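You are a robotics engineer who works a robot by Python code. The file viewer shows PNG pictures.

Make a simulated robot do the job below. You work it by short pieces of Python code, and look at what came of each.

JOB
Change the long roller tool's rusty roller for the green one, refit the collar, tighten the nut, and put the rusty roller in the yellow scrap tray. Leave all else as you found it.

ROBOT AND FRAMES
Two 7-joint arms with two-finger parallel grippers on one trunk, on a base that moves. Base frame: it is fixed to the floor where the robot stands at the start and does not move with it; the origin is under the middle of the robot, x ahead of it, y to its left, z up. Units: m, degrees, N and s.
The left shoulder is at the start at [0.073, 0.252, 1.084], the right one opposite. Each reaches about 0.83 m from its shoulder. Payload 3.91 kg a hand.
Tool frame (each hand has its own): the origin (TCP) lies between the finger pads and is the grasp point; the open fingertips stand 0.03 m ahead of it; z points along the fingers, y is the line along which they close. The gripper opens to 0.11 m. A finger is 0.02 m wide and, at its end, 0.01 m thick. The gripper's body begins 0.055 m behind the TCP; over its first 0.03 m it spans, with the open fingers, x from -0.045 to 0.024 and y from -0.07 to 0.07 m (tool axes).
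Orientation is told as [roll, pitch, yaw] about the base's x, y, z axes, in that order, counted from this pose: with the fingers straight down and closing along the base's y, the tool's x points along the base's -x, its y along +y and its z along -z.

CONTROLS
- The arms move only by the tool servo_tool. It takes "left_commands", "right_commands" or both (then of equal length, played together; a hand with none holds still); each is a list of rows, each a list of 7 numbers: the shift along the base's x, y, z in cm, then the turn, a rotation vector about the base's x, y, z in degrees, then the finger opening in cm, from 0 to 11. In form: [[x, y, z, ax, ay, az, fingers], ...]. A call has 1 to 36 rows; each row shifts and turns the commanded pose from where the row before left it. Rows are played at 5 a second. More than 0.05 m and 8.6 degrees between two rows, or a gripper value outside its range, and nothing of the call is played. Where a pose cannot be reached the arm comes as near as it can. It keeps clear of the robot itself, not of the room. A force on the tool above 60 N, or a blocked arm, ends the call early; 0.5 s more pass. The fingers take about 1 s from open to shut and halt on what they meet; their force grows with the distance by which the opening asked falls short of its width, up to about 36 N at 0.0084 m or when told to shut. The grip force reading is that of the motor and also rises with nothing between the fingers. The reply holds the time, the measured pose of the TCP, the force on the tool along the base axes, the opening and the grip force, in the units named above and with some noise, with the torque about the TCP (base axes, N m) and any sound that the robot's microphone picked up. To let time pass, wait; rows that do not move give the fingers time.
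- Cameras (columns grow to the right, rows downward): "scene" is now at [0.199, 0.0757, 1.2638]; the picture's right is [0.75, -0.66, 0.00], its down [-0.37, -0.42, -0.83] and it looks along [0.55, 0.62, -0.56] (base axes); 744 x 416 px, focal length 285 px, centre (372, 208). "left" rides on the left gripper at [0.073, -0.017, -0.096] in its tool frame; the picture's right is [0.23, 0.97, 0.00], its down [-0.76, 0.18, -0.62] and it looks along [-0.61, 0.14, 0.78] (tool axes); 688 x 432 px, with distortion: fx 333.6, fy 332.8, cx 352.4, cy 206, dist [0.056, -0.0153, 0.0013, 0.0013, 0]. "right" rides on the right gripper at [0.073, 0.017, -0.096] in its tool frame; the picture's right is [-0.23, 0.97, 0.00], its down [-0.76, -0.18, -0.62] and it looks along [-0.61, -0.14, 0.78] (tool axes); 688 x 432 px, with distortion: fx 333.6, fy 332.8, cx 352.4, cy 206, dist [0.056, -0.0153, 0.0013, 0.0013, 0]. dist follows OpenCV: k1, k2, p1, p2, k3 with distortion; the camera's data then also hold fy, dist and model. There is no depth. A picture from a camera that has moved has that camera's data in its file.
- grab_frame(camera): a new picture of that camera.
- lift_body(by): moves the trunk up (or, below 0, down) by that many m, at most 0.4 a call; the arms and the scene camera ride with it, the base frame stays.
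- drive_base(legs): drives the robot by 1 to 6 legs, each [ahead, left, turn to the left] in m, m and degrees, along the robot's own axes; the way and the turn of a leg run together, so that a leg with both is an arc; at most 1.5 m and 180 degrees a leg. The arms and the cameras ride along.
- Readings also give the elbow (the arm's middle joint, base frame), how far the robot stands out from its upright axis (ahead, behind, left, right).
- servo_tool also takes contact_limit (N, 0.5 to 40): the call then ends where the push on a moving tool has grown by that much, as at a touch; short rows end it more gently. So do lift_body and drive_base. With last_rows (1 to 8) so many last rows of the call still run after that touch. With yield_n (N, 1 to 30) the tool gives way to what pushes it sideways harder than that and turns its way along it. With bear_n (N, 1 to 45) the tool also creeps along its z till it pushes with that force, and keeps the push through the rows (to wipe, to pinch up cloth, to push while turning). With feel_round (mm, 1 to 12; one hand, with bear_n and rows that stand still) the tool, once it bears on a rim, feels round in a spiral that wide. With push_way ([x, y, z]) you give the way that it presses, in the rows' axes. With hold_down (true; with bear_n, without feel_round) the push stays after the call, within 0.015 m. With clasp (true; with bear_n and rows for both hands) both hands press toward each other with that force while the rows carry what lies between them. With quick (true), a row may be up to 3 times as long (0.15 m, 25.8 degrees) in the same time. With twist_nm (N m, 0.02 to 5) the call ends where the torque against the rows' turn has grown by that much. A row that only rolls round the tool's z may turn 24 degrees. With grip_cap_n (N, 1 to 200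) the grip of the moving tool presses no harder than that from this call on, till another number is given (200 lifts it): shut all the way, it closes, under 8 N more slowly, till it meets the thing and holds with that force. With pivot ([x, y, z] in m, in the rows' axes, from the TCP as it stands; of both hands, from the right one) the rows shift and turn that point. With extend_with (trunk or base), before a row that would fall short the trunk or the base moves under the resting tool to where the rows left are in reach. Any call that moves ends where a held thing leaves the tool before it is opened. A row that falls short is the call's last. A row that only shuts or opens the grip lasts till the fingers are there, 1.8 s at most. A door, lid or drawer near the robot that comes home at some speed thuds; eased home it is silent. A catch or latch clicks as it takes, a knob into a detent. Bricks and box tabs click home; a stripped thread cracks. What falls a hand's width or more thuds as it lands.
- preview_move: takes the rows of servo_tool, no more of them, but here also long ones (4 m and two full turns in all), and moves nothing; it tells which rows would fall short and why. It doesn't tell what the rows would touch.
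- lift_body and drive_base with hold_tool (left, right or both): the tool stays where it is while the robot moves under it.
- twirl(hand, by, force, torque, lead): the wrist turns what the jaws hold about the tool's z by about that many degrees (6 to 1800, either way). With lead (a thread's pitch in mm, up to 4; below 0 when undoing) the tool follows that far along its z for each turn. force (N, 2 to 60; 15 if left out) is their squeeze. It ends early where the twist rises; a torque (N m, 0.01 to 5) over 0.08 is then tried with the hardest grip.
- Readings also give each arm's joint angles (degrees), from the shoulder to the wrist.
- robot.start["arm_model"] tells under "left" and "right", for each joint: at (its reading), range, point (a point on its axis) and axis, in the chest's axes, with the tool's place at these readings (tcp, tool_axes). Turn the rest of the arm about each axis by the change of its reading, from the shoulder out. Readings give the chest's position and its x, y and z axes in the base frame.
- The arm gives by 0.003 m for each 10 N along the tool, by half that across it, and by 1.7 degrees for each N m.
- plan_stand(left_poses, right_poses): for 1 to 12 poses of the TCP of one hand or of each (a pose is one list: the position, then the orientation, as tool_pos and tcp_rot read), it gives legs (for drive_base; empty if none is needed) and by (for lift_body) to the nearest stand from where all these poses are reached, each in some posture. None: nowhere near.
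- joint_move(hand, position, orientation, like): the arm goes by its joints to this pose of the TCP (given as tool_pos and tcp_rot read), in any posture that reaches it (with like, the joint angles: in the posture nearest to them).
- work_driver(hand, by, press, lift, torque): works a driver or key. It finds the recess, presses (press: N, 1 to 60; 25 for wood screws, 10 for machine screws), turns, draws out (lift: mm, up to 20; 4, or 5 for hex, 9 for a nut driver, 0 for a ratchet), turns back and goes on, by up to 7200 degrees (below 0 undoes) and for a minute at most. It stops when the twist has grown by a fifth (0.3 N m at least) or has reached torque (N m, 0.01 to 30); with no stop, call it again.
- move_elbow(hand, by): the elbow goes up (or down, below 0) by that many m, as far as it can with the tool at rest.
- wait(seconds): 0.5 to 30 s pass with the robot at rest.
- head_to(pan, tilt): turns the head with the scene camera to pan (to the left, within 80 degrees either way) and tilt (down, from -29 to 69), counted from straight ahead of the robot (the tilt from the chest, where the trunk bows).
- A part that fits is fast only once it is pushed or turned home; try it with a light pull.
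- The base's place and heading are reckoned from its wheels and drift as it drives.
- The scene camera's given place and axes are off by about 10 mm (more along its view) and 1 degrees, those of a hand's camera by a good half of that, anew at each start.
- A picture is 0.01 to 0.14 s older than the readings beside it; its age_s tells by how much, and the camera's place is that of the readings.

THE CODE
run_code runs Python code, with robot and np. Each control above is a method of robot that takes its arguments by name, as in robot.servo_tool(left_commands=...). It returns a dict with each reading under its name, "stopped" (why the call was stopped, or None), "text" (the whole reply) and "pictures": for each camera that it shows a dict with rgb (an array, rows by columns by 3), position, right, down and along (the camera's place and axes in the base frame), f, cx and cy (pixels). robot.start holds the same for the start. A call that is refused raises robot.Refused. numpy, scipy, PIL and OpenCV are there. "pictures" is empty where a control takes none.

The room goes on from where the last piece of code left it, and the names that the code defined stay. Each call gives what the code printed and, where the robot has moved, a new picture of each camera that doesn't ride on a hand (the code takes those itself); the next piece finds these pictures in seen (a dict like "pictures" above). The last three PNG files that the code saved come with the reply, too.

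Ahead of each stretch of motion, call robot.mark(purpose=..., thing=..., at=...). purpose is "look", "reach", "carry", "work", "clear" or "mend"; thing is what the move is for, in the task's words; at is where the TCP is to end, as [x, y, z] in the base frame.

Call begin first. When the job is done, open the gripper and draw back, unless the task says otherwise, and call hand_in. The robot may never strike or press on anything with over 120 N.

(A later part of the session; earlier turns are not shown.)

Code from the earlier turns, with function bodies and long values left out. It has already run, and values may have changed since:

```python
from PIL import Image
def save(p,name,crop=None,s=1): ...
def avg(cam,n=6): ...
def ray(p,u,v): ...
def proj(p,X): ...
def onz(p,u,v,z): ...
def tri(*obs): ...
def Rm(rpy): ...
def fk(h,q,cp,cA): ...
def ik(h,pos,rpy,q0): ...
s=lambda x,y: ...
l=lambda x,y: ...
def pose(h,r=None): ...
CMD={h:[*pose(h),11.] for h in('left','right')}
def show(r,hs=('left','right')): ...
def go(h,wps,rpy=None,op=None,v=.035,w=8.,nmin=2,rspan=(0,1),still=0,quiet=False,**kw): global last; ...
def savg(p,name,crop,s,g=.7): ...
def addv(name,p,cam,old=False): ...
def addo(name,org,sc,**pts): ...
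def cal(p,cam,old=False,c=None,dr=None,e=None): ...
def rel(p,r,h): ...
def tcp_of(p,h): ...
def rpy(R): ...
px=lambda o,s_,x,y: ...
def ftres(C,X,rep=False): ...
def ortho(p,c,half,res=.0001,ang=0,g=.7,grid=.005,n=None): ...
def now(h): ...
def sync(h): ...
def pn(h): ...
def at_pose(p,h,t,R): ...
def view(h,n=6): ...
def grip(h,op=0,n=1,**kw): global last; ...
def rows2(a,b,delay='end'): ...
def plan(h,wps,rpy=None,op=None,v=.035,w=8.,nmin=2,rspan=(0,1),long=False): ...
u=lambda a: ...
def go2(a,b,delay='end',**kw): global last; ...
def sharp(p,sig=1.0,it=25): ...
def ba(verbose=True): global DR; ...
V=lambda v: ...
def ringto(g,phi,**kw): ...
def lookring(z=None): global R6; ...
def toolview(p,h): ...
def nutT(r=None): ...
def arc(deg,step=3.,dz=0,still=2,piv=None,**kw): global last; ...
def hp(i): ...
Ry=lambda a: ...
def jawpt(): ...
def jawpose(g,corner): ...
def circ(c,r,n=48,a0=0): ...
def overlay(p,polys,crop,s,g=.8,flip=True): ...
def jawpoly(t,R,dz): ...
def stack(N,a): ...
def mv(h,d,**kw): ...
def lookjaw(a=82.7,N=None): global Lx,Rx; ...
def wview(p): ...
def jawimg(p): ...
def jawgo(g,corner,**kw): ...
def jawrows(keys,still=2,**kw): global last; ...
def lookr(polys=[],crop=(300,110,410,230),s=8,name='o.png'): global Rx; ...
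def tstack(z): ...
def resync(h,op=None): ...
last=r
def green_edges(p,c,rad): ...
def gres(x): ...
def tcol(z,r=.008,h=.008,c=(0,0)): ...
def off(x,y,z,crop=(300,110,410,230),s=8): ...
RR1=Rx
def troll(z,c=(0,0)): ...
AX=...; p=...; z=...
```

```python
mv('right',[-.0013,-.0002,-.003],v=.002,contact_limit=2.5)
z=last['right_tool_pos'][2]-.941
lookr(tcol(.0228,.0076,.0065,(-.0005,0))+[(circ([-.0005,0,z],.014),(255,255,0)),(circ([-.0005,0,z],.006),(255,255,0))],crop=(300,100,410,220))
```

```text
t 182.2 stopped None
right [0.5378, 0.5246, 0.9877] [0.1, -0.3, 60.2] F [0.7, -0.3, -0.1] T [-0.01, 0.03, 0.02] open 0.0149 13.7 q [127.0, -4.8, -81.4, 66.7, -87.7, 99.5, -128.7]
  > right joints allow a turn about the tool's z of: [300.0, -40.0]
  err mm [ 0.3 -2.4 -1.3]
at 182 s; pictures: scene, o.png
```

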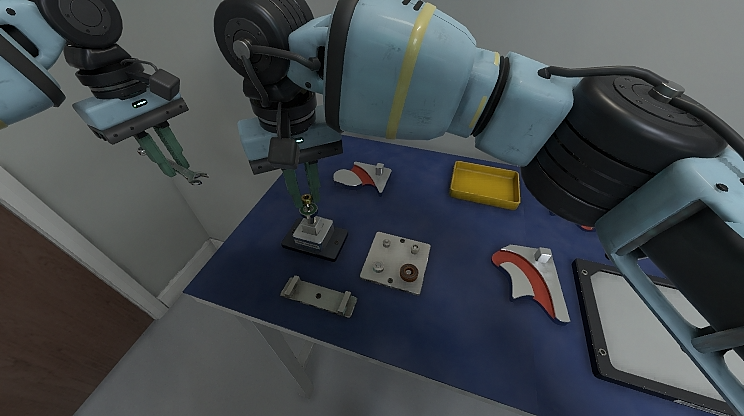

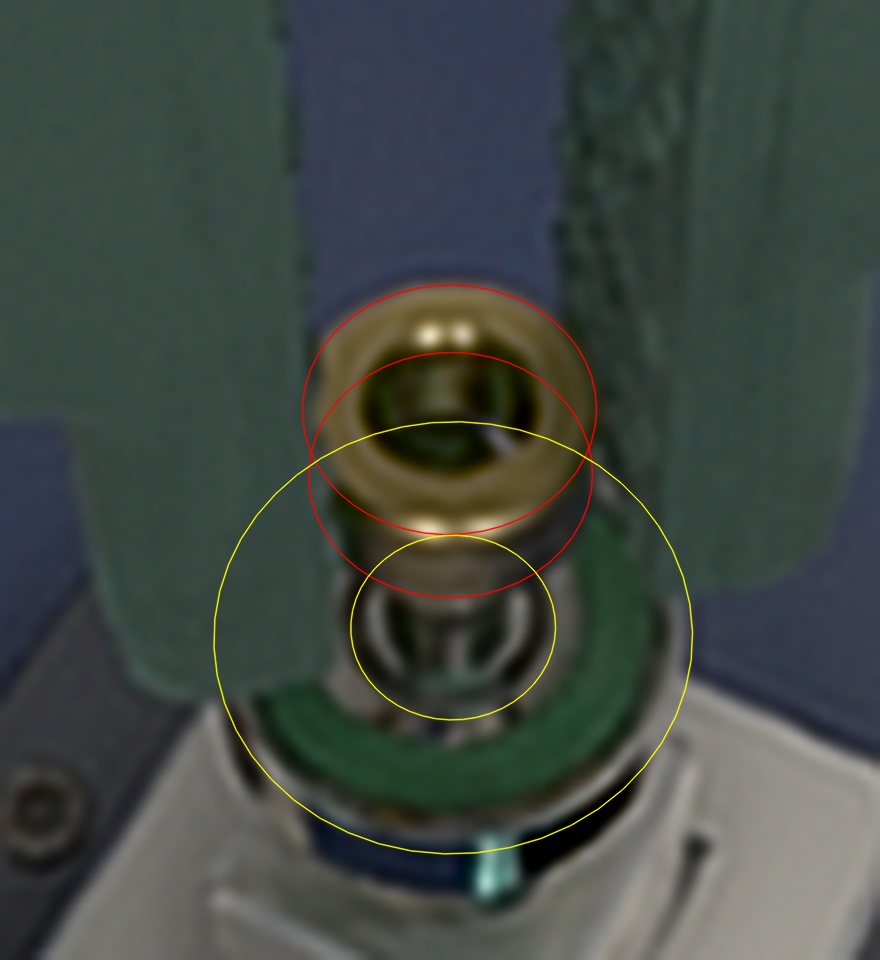

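```python
p=CMD['right'][0]
go('right',[p+[.0001,.0009,-.001],p+[.0002,.0011,-.0195]],v=.003,contact_limit=4)
lookr(tcol(.0222))
```

```text
t 184.2 stopped None
right [0.5389, 0.5273, 0.9704] [0.0, -0.5, 60.2] F [0.6, 1.2, 3.0] T [-0.03, -0.03, -0.02] open 0.0149 13.2 q [125.4, -4.7, -82.5, 67.0, -88.8, 98.0, -128.7]
  > right joints allow a turn about the tool's z of: [300.0, -40.0]
  err mm [ 1.2 -0.8  0.9]
at 184 s; pictures: scene, o.png
```

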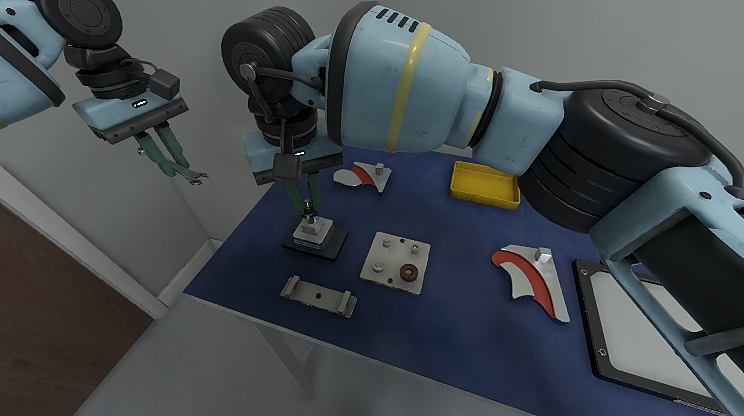

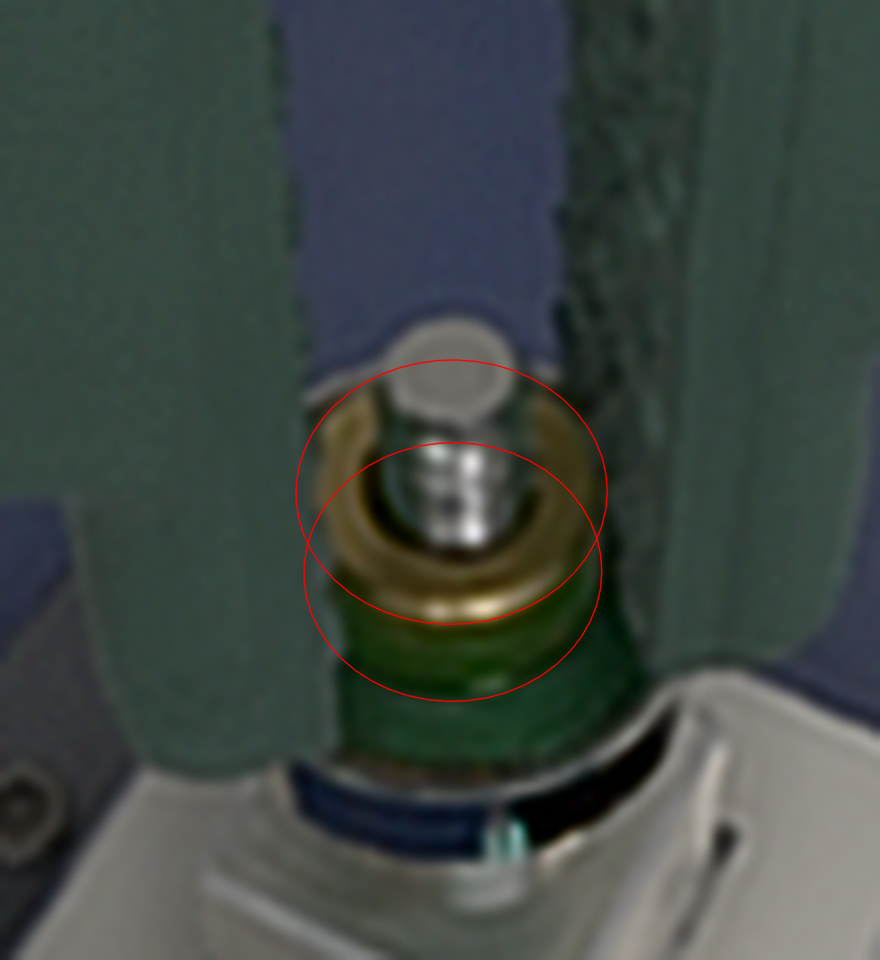

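```python
robot.mark(purpose='clear',thing='collar',at=[*AX,1.0])
grip('right',2.7);CMD['right'][0]=CMD['right'][0]+[.0008,-.001,-.001];CMD['right'][1]=Rm([.05,-.3,60.15])
robot.mark(purpose='reach',thing='nut',at=[.617,.375,.9045])
p=CMD['right'][0]
go('right',[p+[0,0,.038],[.595,.42,.995],[.617,.3752,.955],[.617,.3752,.921]],[0,0,60.2],v=.028,still=1)
z=last['right_tool_pos'][2]-.881
lookr(tstack(z),crop=(300,90,410,210))
```

```text
t 184.8 stopped None
right [0.5388, 0.5273, 0.97] [0.2, -0.2, 60.0] F [1.3, -0.4, 3.0] T [-0.04, -0.04, 0.02] open 0.0268 0.1 q [125.3, -4.7, -82.5, 67.1, -88.8, 98.0, -128.7]
  > left_mean force: [0.11, -0.12, -0.63]
  > right_mean force: [0.71, -0.04, 2.46]
  > right joints allow a turn about the tool's z of: [300.0, -40.0]
t 187.6 stopped None
right [0.6165, 0.3762, 0.9223] [-0.2, 0.1, 60.2] F [-0.3, 1.0, -0.9] T [0.02, 0.02, 0.02] open 0.0268 0.1 q [118.9, 25.7, -83.2, 102.0, -90.4, 96.4, -124.7]
  > right joints allow a turn about the tool's z of: [300.0, -40.0]
  err mm [-0.5  1.   1.3]
at 188 s; pictures: scene, o.png
```

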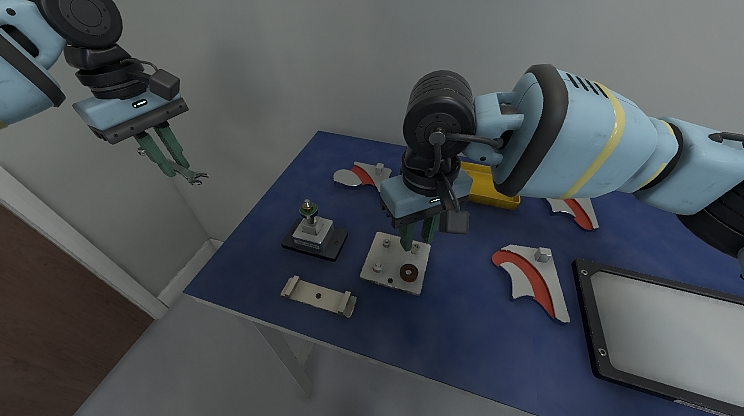

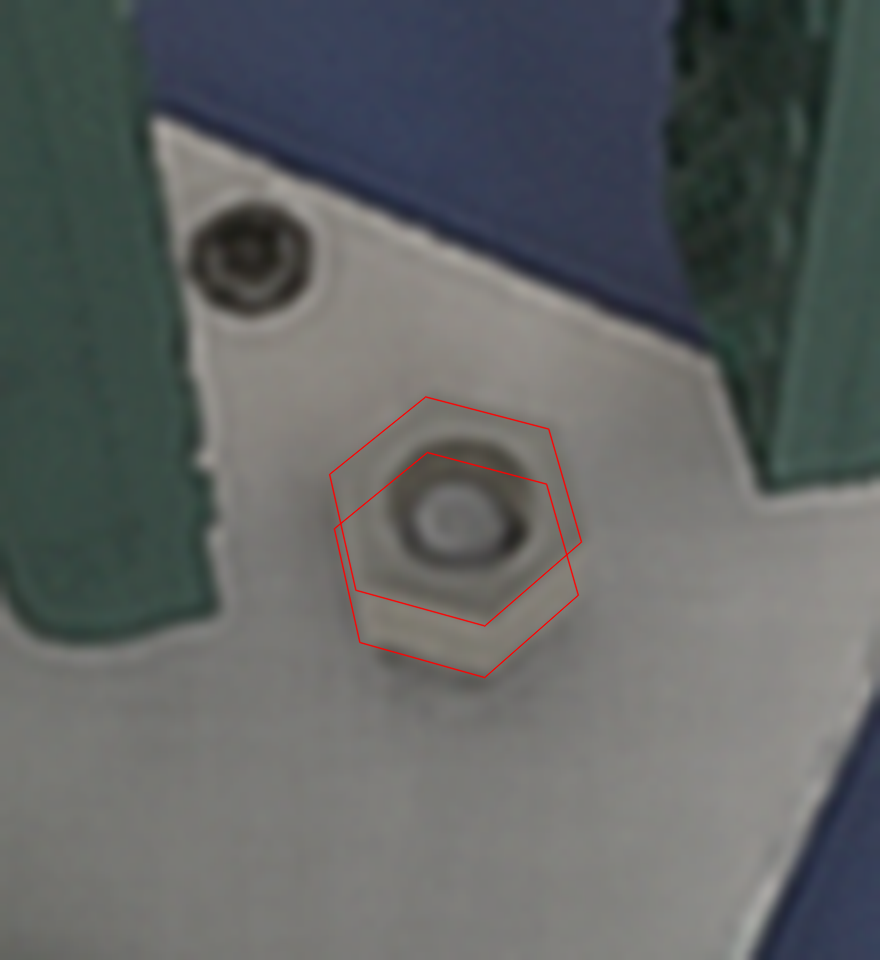

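```python
r=mv('right',[0,.0002,-.0165],v=.006,contact_limit=3)
grip('right',0,grip_cap_n=15);lookr(tstack(.0238),s=6,name='o1.png');NZ=last['right_tool_pos'][2]-.881
if .011<last['right_opening']<.014:
    AX=np.array([.539,.527])
    robot.mark(purpose='carry',thing='nut',at=[*AX,.984])
    p=CMD['right'][0]
    go('right',[p+[0,0,.04],[.58,.45,1.008],[*AX,1.012],[*AX,.999]],[0,0,85],v=.028)
    mv('right',[0,0,-.007],v=.003,contact_limit=2.5)
    z=last['right_tool_pos'][2]-.941
    lookr(tstack(NZ)+[(circ([0,0,z],.014),(255,255,0)),(circ([0,0,z-.007],.0076),(255,255,0))],crop=(300,100,410,220))
print(NZ)
```

```text
t 188.9 stopped None
right [0.6156, 0.3759, 0.9046] [-0.2, 0.1, 59.9] F [-0.3, -0.2, -0.5] T [-0.01, 0.0, 0.03] open 0.0268 0.1 q [117.5, 25.8, -84.1, 102.3, -92.1, 95.2, -124.6]
  > right joints allow a turn about the tool's z of: [300.0, -40.0]
  err mm [-1.4  0.5  0.1]
t 190.4 stopped None
right [0.6156, 0.3761, 0.9045] [-0.2, 0.1, 60.0] F [1.3, 0.3, -0.1] T [-0.04, 0.03, -0.01] open 0.013 12.2 q [117.4, 25.8, -84.1, 102.2, -92.1, 95.2, -124.6]
  > left_mean force: [-0.04, 0.1, -0.6]
  > right_mean force: [0.01, -0.03, -0.12]
  > right joints allow a turn about the tool's z of: [300.0, -40.0]
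t 193.3 stopped None
right [0.5381, 0.5264, 0.998] [-0.2, 0.3, 84.9] F [0.3, -0.5, -0.3] T [0.01, -0.05, 0.0] open 0.013 11.9 q [127.7, -5.8, -80.3, 64.6, -87.7, 101.5, -154.4]
  > right joints allow a turn about the tool's z of: [330.0, -10.0]
  err mm [-0.9 -0.6 -1. ]
t 194.5 stopped None
right [0.5377, 0.5268, 0.9925] [-0.1, 0.3, 84.8] F [-0.2, 0.4, 0.5] T [0.0, 0.02, -0.01] open 0.013 12.5 q [127.0, -5.6, -80.5, 65.2, -88.0, 100.8, -154.2]
  > right joints allow a turn about the tool's z of: [330.0, -10.0]
  err mm [-1.3 -0.2  0.5]
0.023499999999999965
at 194 s; pictures: scene, o1.png, o.png
```

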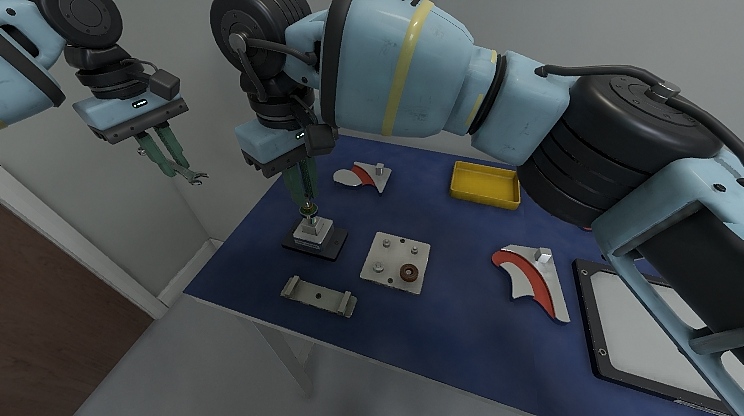

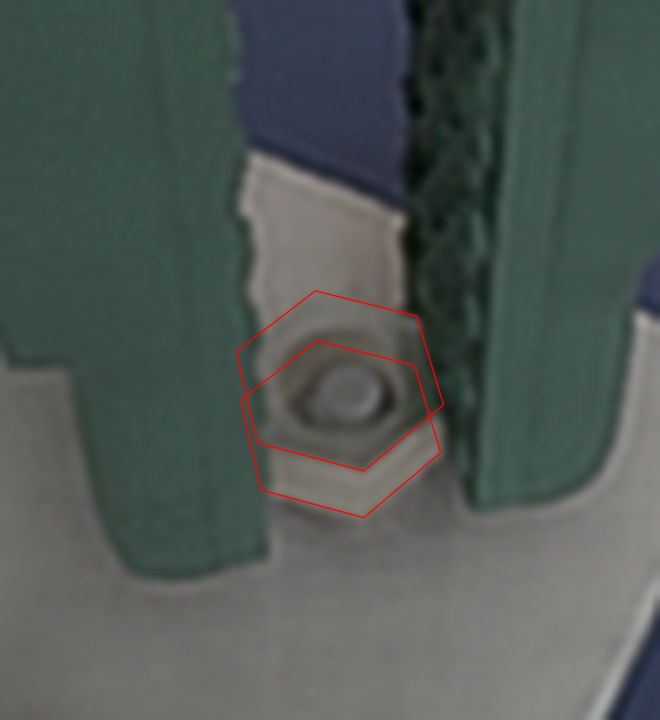

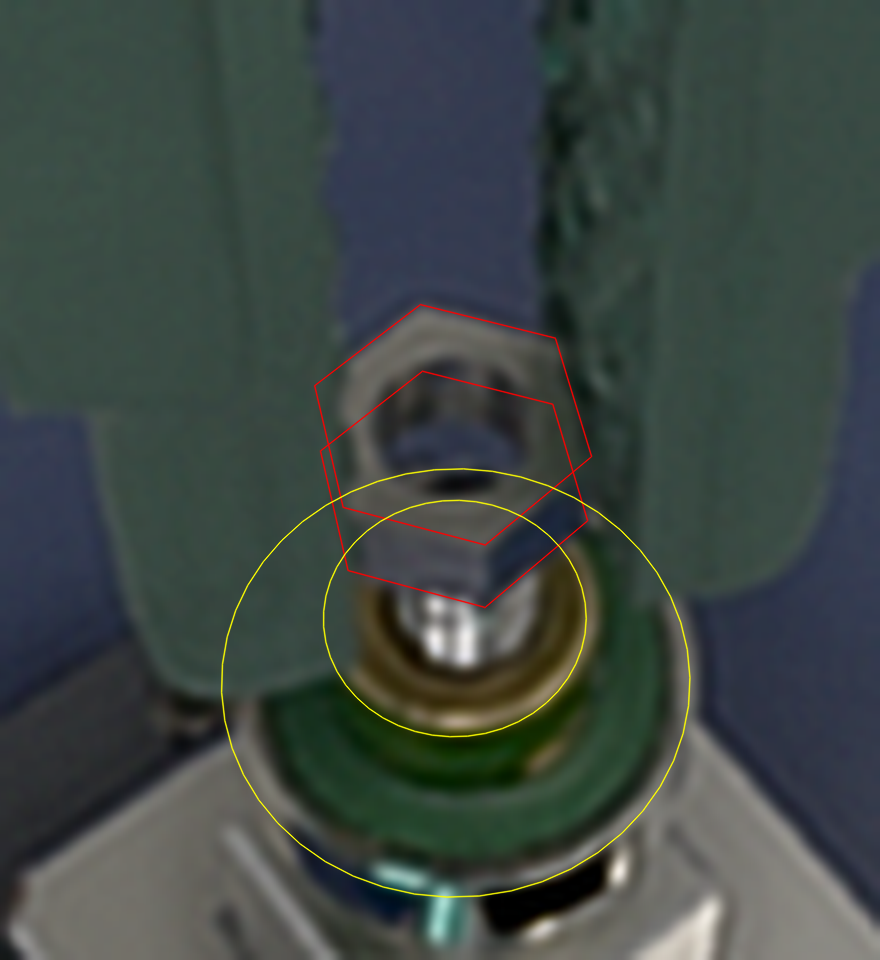

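```python
p=CMD['right'][0]
go('right',[p+[.0009,.0006,-.003],p+[.0009,.0006,-.0105]],v=.002,contact_limit=3.5)
z=last['right_tool_pos'][2]-.941
lookr(tstack(NZ)+[(circ([0,0,z],.014),(255,255,0)),(circ([0,0,z-.007],.0076),(255,255,0))],crop=(300,100,410,220))
```

```text
t 196.8 stopped stopped in row 8 (right hand): the force on the tool changed by as much as was asked; the commanded pose now lies on the row's line, as far along as the tool got
right [0.5387, 0.5278, 0.9839] [-0.1, 0.1, 84.9] F [-0.2, 0.1, 0.0] T [0.01, 0.01, -0.01] open 0.013 12.3 q [126.1, -5.4, -81.0, 65.4, -88.6, 100.0, -154.3]
  > right joints allow a turn about the tool's z of: [330.0, -10.0]
  > stopped in row 8 (right hand): the force on the tool changed by as much as was asked; the commanded pose now lies on the row's line, as far along as the tool got
  err mm [-1.2  0.2  2.4]
at 197 s; pictures: scene, o.png
```

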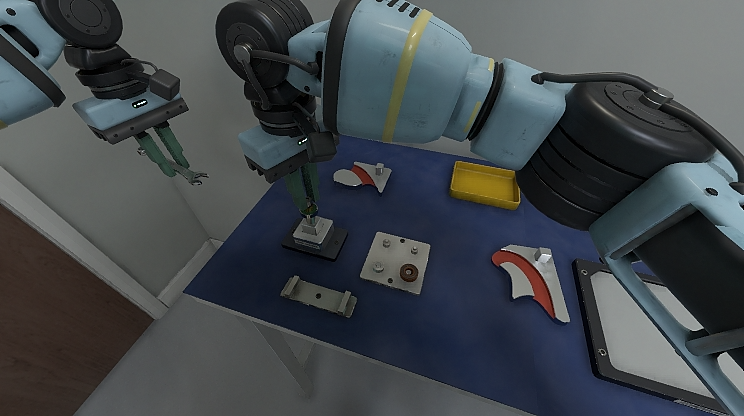

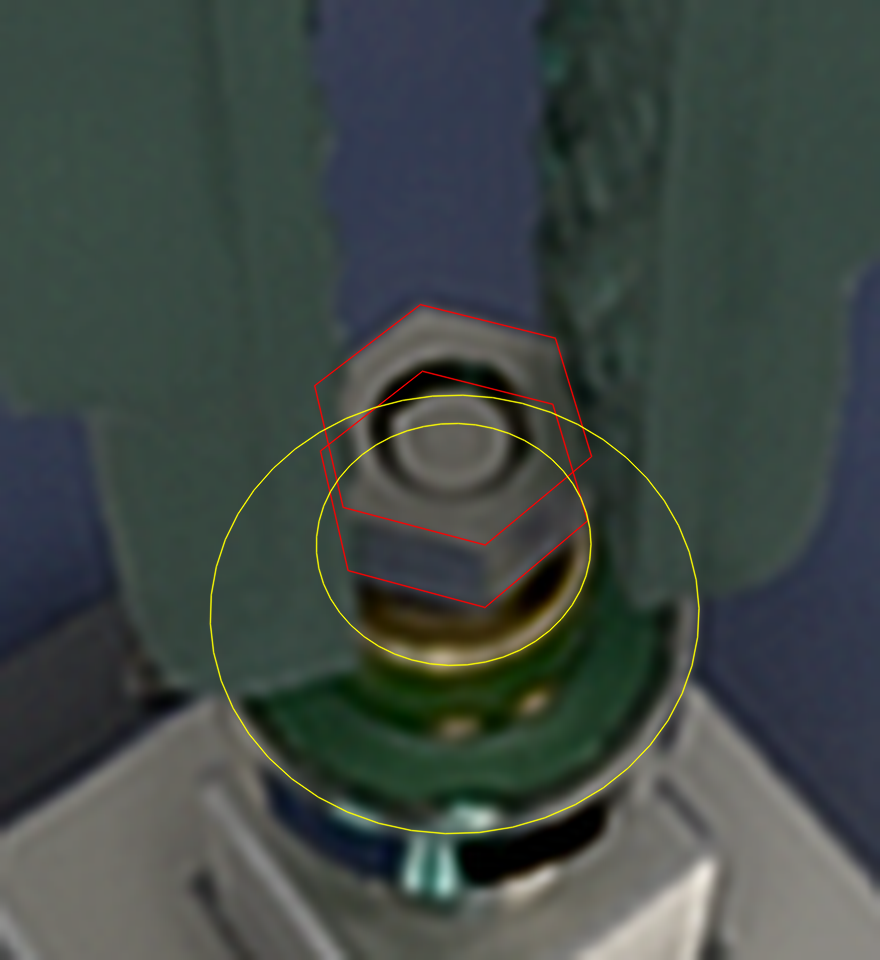

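```python
robot.mark(purpose='work',thing='nut',at=[.539,.5275,.9785])
mv('right',[0,0,-.0009],nmin=1)
r=robot.twirl(hand='right',by=360,force=15,lead=1.25);last=r;show(r,['right'])
z=last['right_tool_pos'][2]-.941
lookr(tstack(NZ)+[(circ([0,0,z],.014),(255,255,0)),(circ([0,0,z-.007],.0076),(255,255,0))],crop=(300,100,410,220))
```

```text
t 197.3 stopped None
right [0.5386, 0.5278, 0.9839] [-0.1, 0.2, 84.8] F [-0.4, -0.5, 3.3] T [0.0, -0.05, 0.01] open 0.013 12.1 q [126.1, -5.4, -81.0, 65.4, -88.6, 100.0, -154.3]
  > right joints allow a turn about the tool's z of: [330.0, -10.0]
  err mm [-0.1  0.   0.9]
t 209.9 stopped None
right [0.5394, 0.5284, 0.9817] [0.3, -0.2, -95.3] F [-0.1, -0.1, -0.9] T [-0.04, 0.0, 0.0] open 0.0216 0.1 q [126.9, -5.5, -82.6, 65.4, -87.5, 99.1, 25.9]
  > left_mean force: [0.24, -0.1, -0.78]
  > right_mean force: [0.01, 0.24, 0.06]
  > fingers rolled: 360.0
  > strokes: 3
at 210 s; pictures: scene, o.png
```

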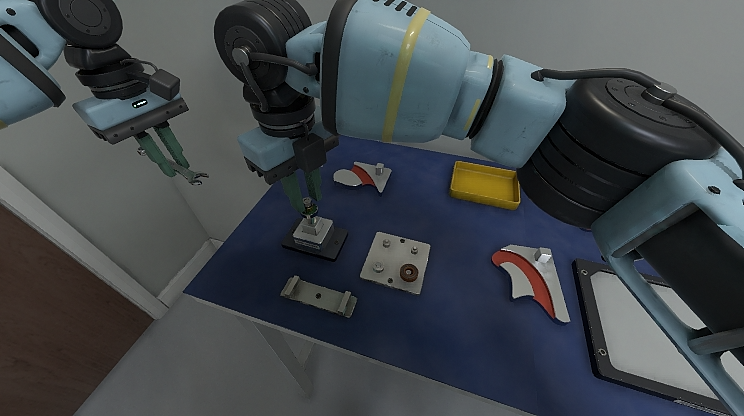

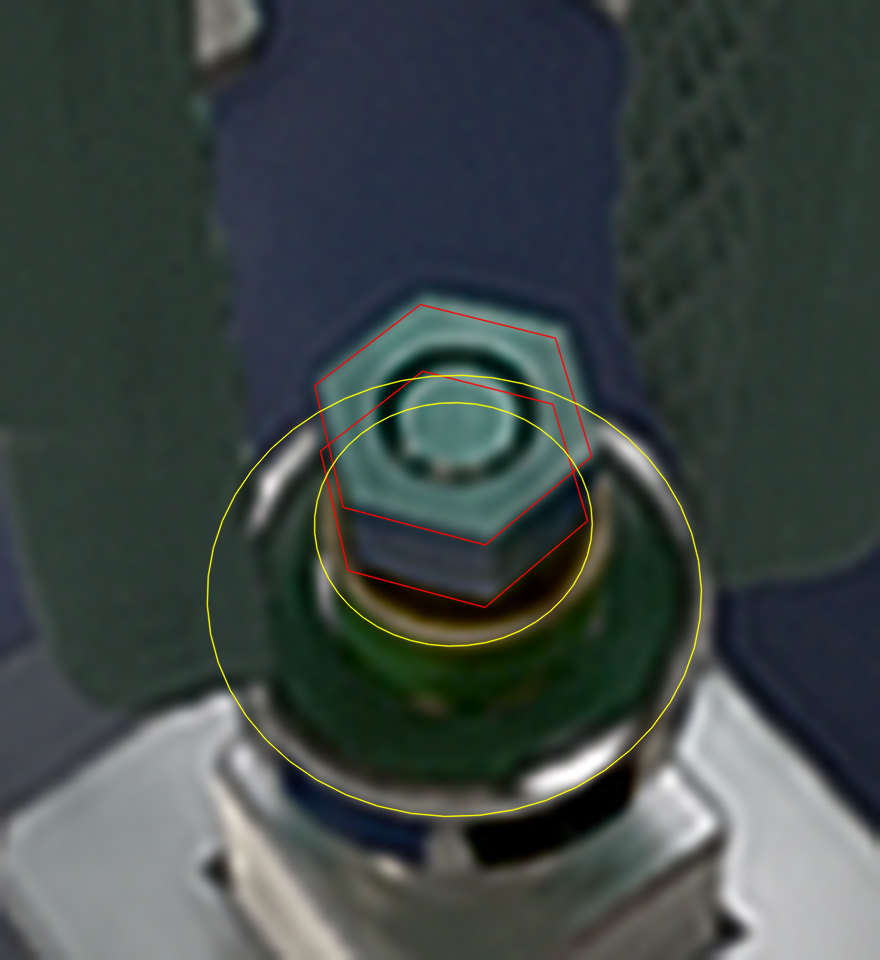

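```python
resync('right');mv('right',[0,0,.0013],nmin=1,quiet=True)
r=robot.twirl(hand='right',by=1440,force=15,lead=1.25,torque=0.08);last=r;show(r,['right'])
z=last['right_tool_pos'][2]-.941
lookr(tstack(NZ)+[(circ([0,0,z],.014),(255,255,0)),(circ([0,0,z-.007],.0076),(255,255,0))],crop=(300,110,410,230))
```

```text
sync [0.5396 0.5284 0.9818] [  0.3798  -0.1966 -95.2958]
t 259.2 stopped the twist at the wrist rose to the torque asked for
right [0.538, 0.527, 0.9776] [0.8, -0.4, -74.7] F [0.0, -0.1, -0.2] T [-0.02, 0.0, -0.03] open 0.0216 0.1 q [126.4, -5.4, -82.5, 66.1, -88.5, 99.1, 5.9]
  > left_mean force: [-0.15, 0.18, -0.79]
  > right_mean force: [-0.15, -0.39, -0.29]
  > fingers rolled: 1037.0
  > strokes: 9
  > stopped: the twist at the wrist rose to the torque asked for
at 259 s; pictures: scene, o.png
```

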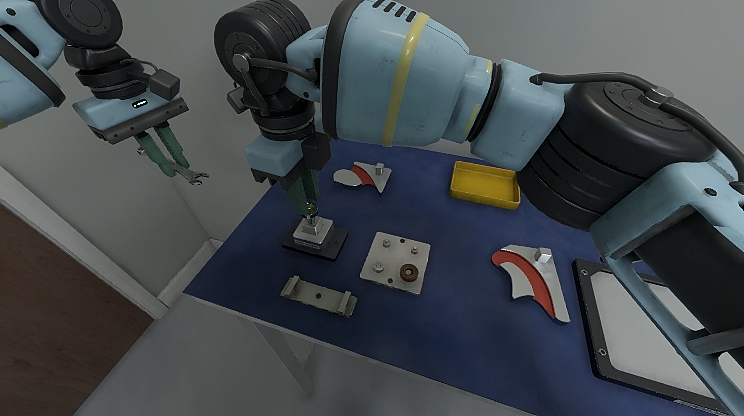

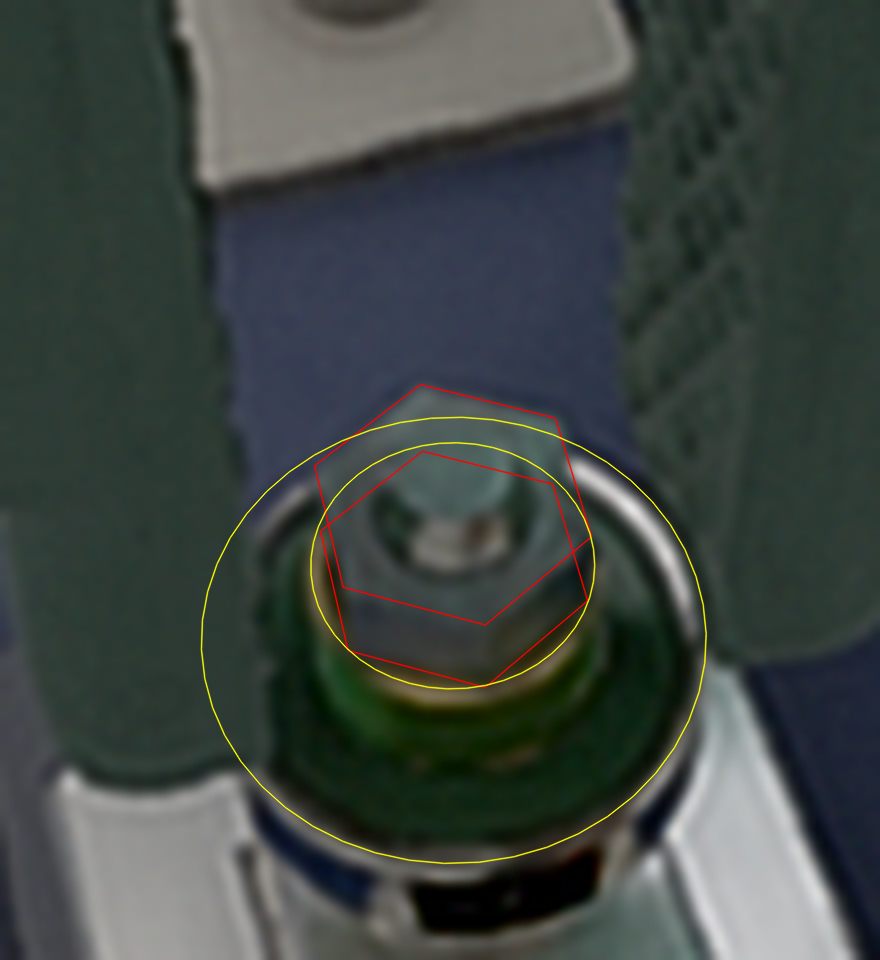

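```python
R15=view('right',24);q=sharp(cal(R15,'right'),1.1,20);t,R=tcp_of(R15,'right');c=t+R@[0,0,.0235];print(c,rpy(R))
im=ortho(q,c,.011,.00003,ang=15.3,grid=.002).astype(float);im=np.clip((im-40)*2.6,0,255).astype(np.uint8);Image.fromarray(im).save('o.png')
```

```text
[0.5388 0.527  0.9546] [  0.8417  -0.3916 -74.7173]
at 259 s; pictures: o.png
```

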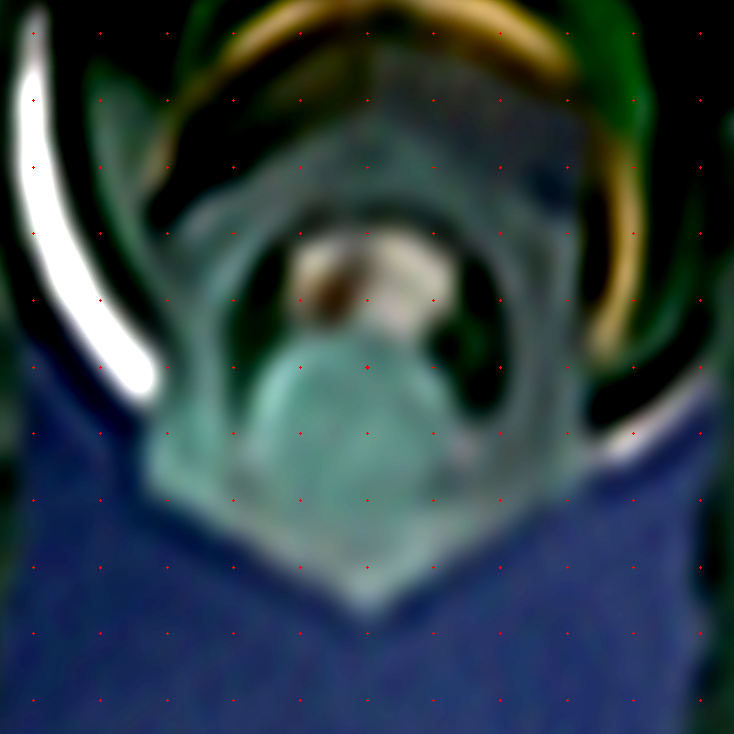

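```python
resync('right');resync('left',0)
JS=np.array([.5393,.5257,.953]);t,R=jawpose(JS+.019*u(104.3),104.3);print(t,rpy(R))
p=CMD['right'][0]
b=dict(wps=[p+[0,0,.028],[.563,.40,.995],[.5715,.3597,.96],[.5715,.3597,.925]],rpy=[0,0,10],op=4.0,v=.026,rspan=(.08,1))
a=dict(wps=[t+.03*u(104.3)+[0,0,.003],t],rpy=R,v=.024)
ra,rb,_,_=rows2(a,b);print(len(ra),sum(abs(x[0])>0 for x in ra),robot.preview_move(left_commands=ra,right_commands=rb)['text'])
robot.mark(purpose='carry',thing='wrench onto the nut',at=jawpose(JS,104.3)[0].tolist())
go2(a,b)
mv('left',-.009*u(104.3),v=.003,contact_limit=5)
Lx=view('left',10);t,R=tcp_of(Lx,'left');print(t+R@jawpt());Image.fromarray(jawimg(Lx)).save('l.png')
S4=avg('scene');savg(S4,'s.png',(285,180,330,225),14,.7)
```

```text
sync [0.5385 0.5271 0.9781] [  0.8417  -0.3916 -74.7173]
sync [0.4597 0.7502 0.9894] [-0.1661  5.1581 94.8917]
[0.5323 0.6068 0.9731] [ 0.      5.0134 89.3   ]
16 9 every row is in reach
t 262.8 stopped None
left [0.5325, 0.6067, 0.9732] [0.0, 5.2, 89.4] F [1.1, -0.2, -1.1] T [-0.02, -0.01, 0.02] open 0.0132 35.5 q [125.2, 29.8, -83.6, 83.1, 97.9, -97.6, 104.7]
right [0.5723, 0.3602, 0.9254] [0.1, -0.1, 9.9] F [0.1, 1.1, -0.3] T [0.02, 0.0, 0.02] open 0.0394 0.0 q [119.3, 25.2, -83.2, 110.2, -89.2, 96.2, -65.7]
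  > left joints allow a turn about the tool's z of: [270.0, -70.0]
  > right joints allow a turn about the tool's z of: [240.0, -100.0]
  err left [ 0.2 -0.1  0.1]
  err right [0.8 0.5 0.4]
t 264.4 stopped stopped in row 4 (left hand): the force on the tool changed by as much as was asked; the commanded pose now lies on the row's line, as far along as the tool got
left [0.534, 0.6013, 0.9734] [-0.1, 5.2, 89.4] F [-0.5, 0.6, -1.5] T [0.0, -0.03, 0.01] open 0.0132 35.8 q [125.2, 29.4, -83.5, 83.4, 97.9, -97.6, 105.5]
  > left joints allow a turn about the tool's z of: [270.0, -70.0]
  > stopped in row 4 (left hand): the force on the tool changed by as much as was asked; the commanded pose now lies on the row's line, as far along as the tool got
  err mm [-0.5  3.2  0.3]
[0.5365 0.5385 0.9531]
at 264 s; pictures: scene, l.png, s.png
```

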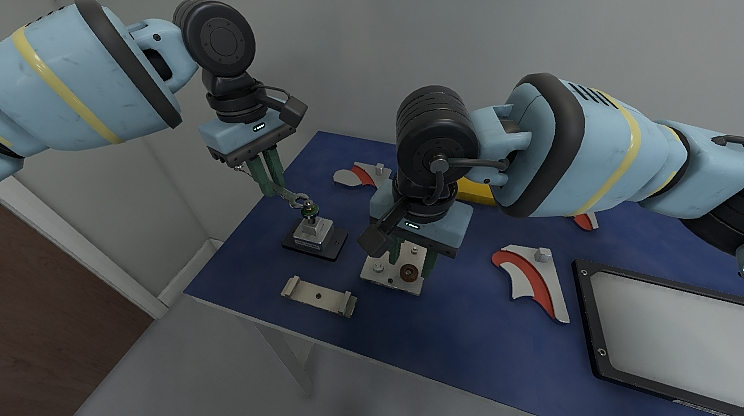

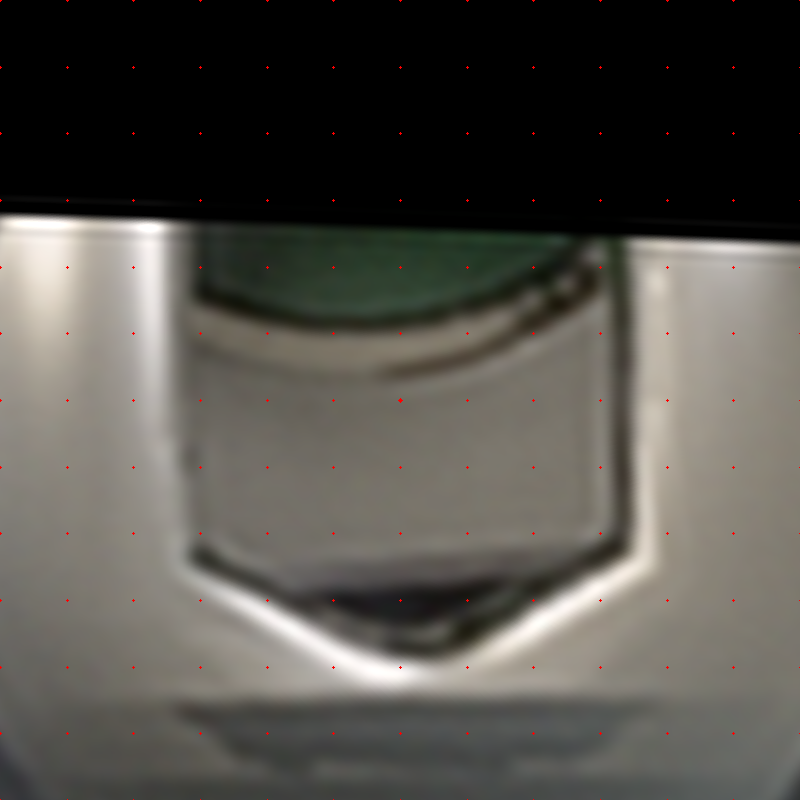

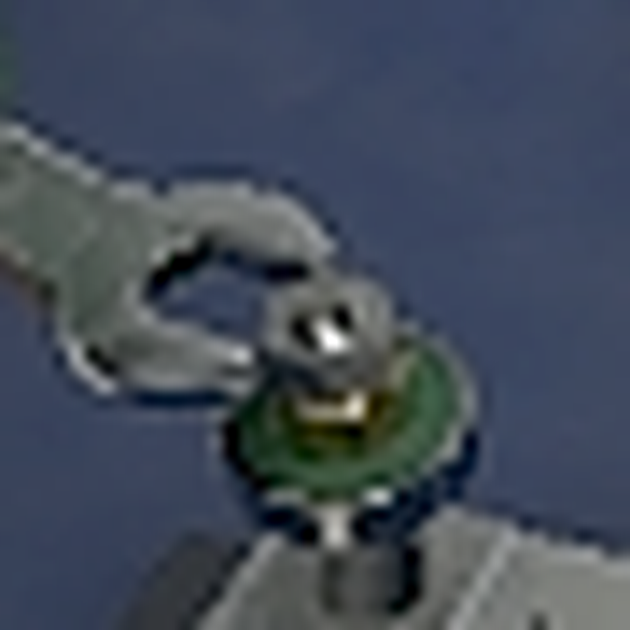

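```python
d=-u(104.3);s_=u(14.3);up=np.array([0,0,1.])
r=jawrows([(.0012*s_+.0006*up,0),(.001*d,0),(.002*d,0),(.002*d,0)],contact_limit=10,still=0)
Lx=view('left',10);t,R=tcp_of(Lx,'left');print(t+R@jawpt());Image.fromarray(jawimg(Lx)).save('l.png')
```

```text
t 265.7 stopped None
left [0.5346, 0.5952, 0.9739] [0.0, 5.2, 89.4] F [-1.1, -0.3, -0.6] T [0.0, 0.01, 0.0] open 0.0132 36.0 q [125.2, 28.9, -83.3, 83.8, 97.9, -97.6, 106.3]
  > left joints allow a turn about the tool's z of: [270.0, -60.0]
  torque about nut 0.08
[0.537  0.5326 0.954 ]
at 266 s; pictures: scene, l.png
```

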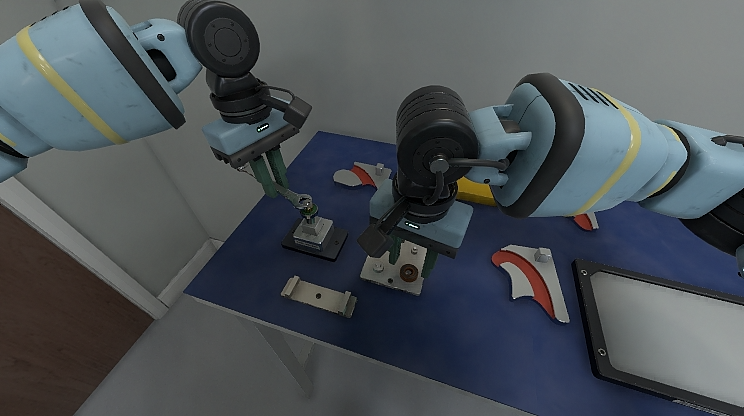

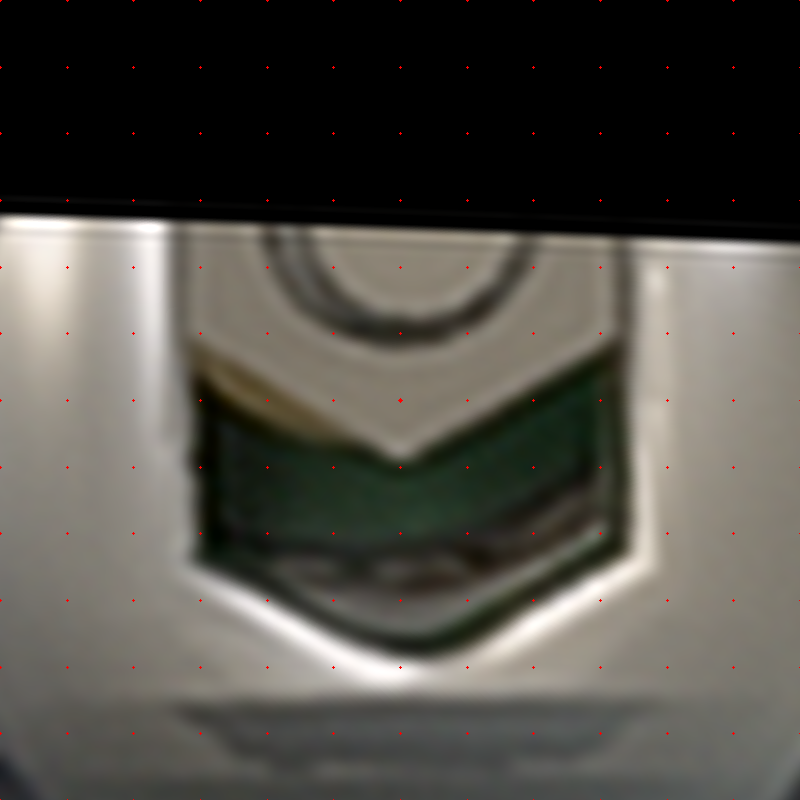

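```python
r=jawrows([(.002*d-.0002*up,0)]*3,contact_limit=10,still=0)
Lx=view('left',10);Image.fromarray(jawimg(Lx)[200:]).save('l1.png')
if not r['stopped']:
    robot.mark(purpose='work',thing='nut',at=[.56,.584,.973])
    for i in range(4):
        r=jawrows([(np.zeros(3),-2.5)]*2,still=0,contact_limit=14)
        if r['stopped'] or abs(nutT())>.8: break
Lx=view('left',10);Image.fromarray(jawimg(Lx)[200:]).save('l.png')
```

```text
t 266.6 stopped None
left [0.537, 0.5896, 0.9739] [0.0, 5.2, 89.4] F [0.1, 0.2, -1.0] T [0.0, 0.03, -0.01] open 0.0132 35.9 q [125.1, 28.3, -83.2, 83.8, 97.9, -97.6, 106.9]
  > left joints allow a turn about the tool's z of: [280.0, -60.0]
  torque about nut -0.02
t 267.4 stopped None
left [0.5422, 0.5903, 0.9725] [0.2, 5.0, 84.6] F [0.1, 0.0, -1.0] T [0.02, 0.01, 0.01] open 0.0132 36.0 q [125.0, 27.0, -83.2, 82.0, 97.5, -98.3, 101.5]
  > left joints allow a turn about the tool's z of: [270.0, -70.0]
  torque about nut 0.0
t 268.3 stopped None
left [0.5472, 0.5893, 0.9741] [0.0, 5.0, 79.4] F [0.7, -1.4, -1.1] T [-0.03, -0.05, 0.13] open 0.0132 35.8 q [124.9, 25.8, -82.9, 80.5, 97.2, -98.8, 96.1]
  > left joints allow a turn about the tool's z of: [260.0, -80.0]
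  torque about nut 0.08
t 269.1 stopped None
left [0.5533, 0.5886, 0.974] [0.1, 5.0, 74.4] F [0.8, 0.8, -0.3] T [0.0, -0.04, 0.09] open 0.0132 35.7 q [124.7, 24.6, -82.7, 78.8, 97.0, -99.4, 90.6]
  > left joints allow a turn about the tool's z of: [260.0, -80.0]
  torque about nut 0.05
t 270.0 stopped None
left [0.5584, 0.5867, 0.9733] [0.0, 5.0, 69.3] F [0.6, 0.2, 0.3] T [-0.05, -0.03, 0.14] open 0.0132 36.0 q [124.7, 23.2, -82.7, 77.0, 96.6, -100.0, 85.2]
  > left joints allow a turn about the tool's z of: [250.0, -90.0]
  torque about nut 0.11
at 270 s; pictures: scene, l1.png, l.png
```

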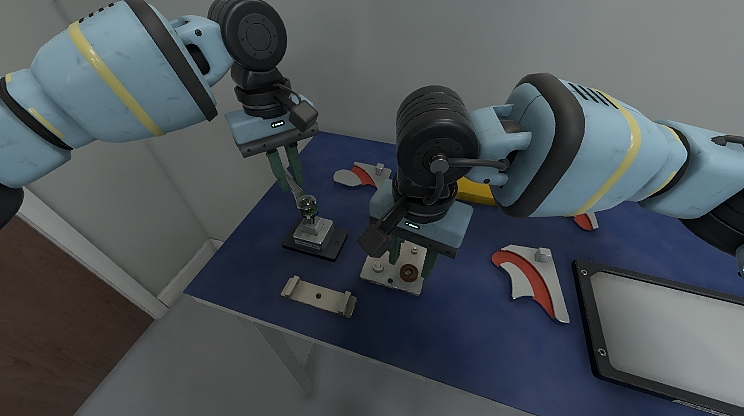

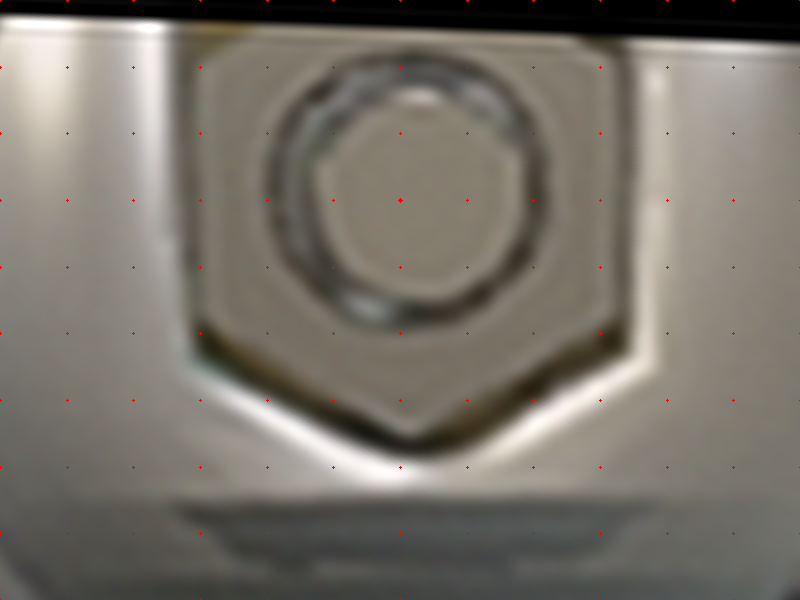

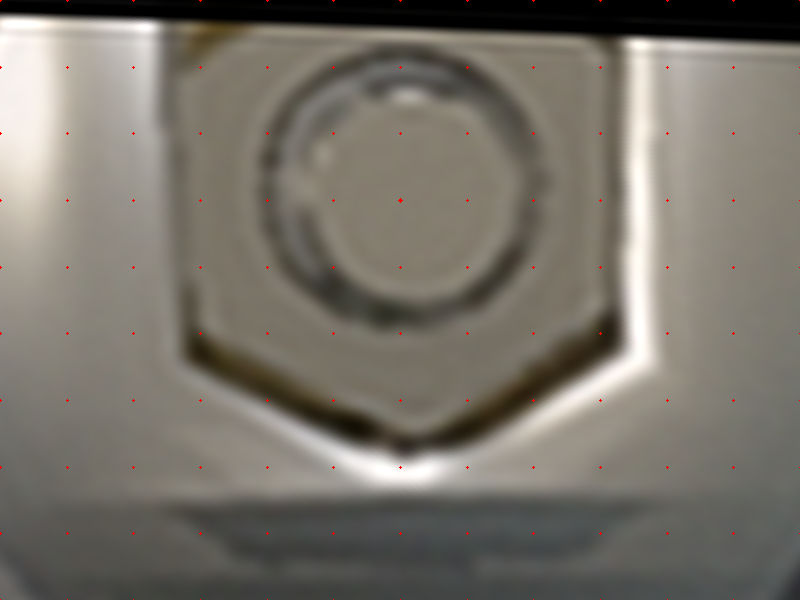

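```python
for i in range(3):
    r=jawrows([(np.zeros(3),-2.5)]*2,still=0,contact_limit=12)
    if r['stopped'] or abs(nutT())>.6: break
Lx=view('left',10);Image.fromarray(jawimg(Lx)[200:]).save('l.png')
S4=avg('scene');savg(S4,'s.png',(280,180,350,260),10,.7)
```

```text
t 270.8 stopped None
left [0.5639, 0.5854, 0.9726] [0.0, 5.2, 64.2] F [-2.0, -2.0, -0.5] T [-0.01, 0.0, 0.1] open 0.0132 36.1 q [124.6, 21.9, -82.5, 75.2, 96.3, -100.5, 79.6]
  > left joints allow a turn about the tool's z of: [250.0, -90.0]
  torque about nut 0.17
t 271.7 stopped None
left [0.5679, 0.5823, 0.9739] [0.1, 4.9, 59.5] F [-2.0, -3.4, -0.1] T [-0.05, 0.02, 0.2] open 0.0132 36.3 q [124.6, 20.6, -82.5, 73.8, 95.8, -101.0, 74.7]
  > left joints allow a turn about the tool's z of: [240.0, -100.0]
  torque about nut 0.21
t 272.7 stopped None
left [0.5745, 0.5802, 0.9729] [-0.1, 4.9, 54.6] F [0.9, 0.6, 0.2] T [0.0, -0.02, 0.27] open 0.0132 36.3 q [125.5, 19.7, -83.8, 72.9, 96.7, -100.4, 69.7]
  > left joints allow a turn about the tool's z of: [240.0, -100.0]
  torque about nut 0.24
at 273 s; pictures: scene, l.png, s.png
```

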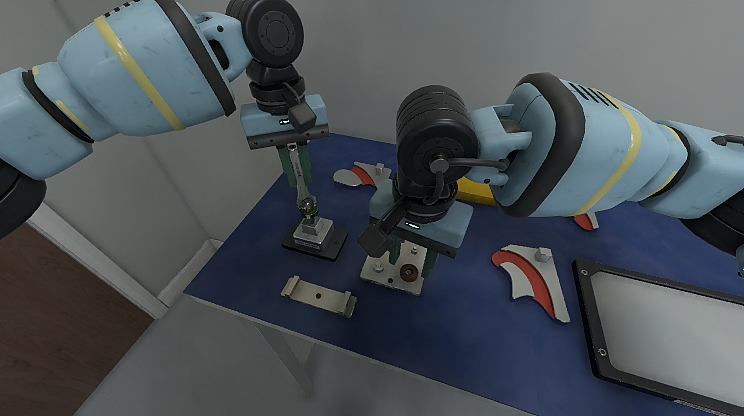

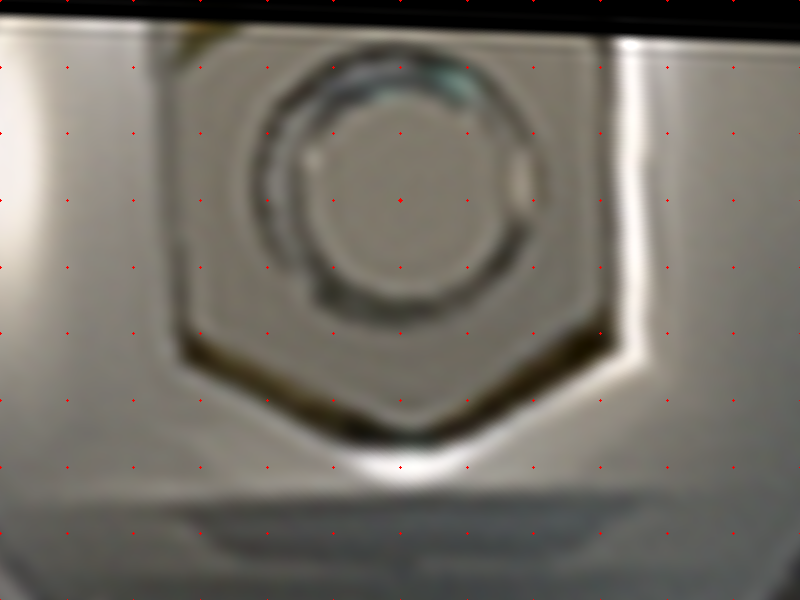

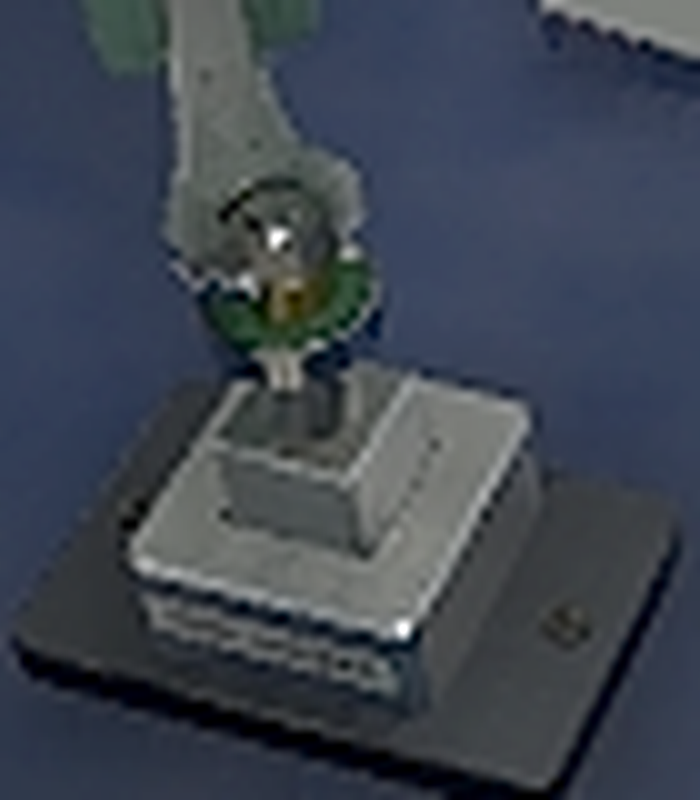

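```python
r=jawrows([(np.zeros(3),-2.75)]*8,still=2,contact_limit=9)
Lx=view('left',10);Image.fromarray(jawimg(Lx)[200:]).save('l.png')
```

```text
t 274.9 stopped None
left [0.5907, 0.5642, 0.9731] [0.0, 5.0, 32.5] F [-1.9, 1.5, -0.1] T [0.01, 0.03, 0.43] open 0.0134 36.1 q [125.3, 14.7, -83.3, 68.5, 94.9, -102.3, 48.2]
  > left_mean force: [-1.75, 2.44, -0.56]
  > right_mean force: [-0.21, -0.08, 0.46]
  > left joints allow a turn about the tool's z of: [220.0, -120.0]
  torque about nut 0.62
at 275 s; pictures: scene, l.png
```

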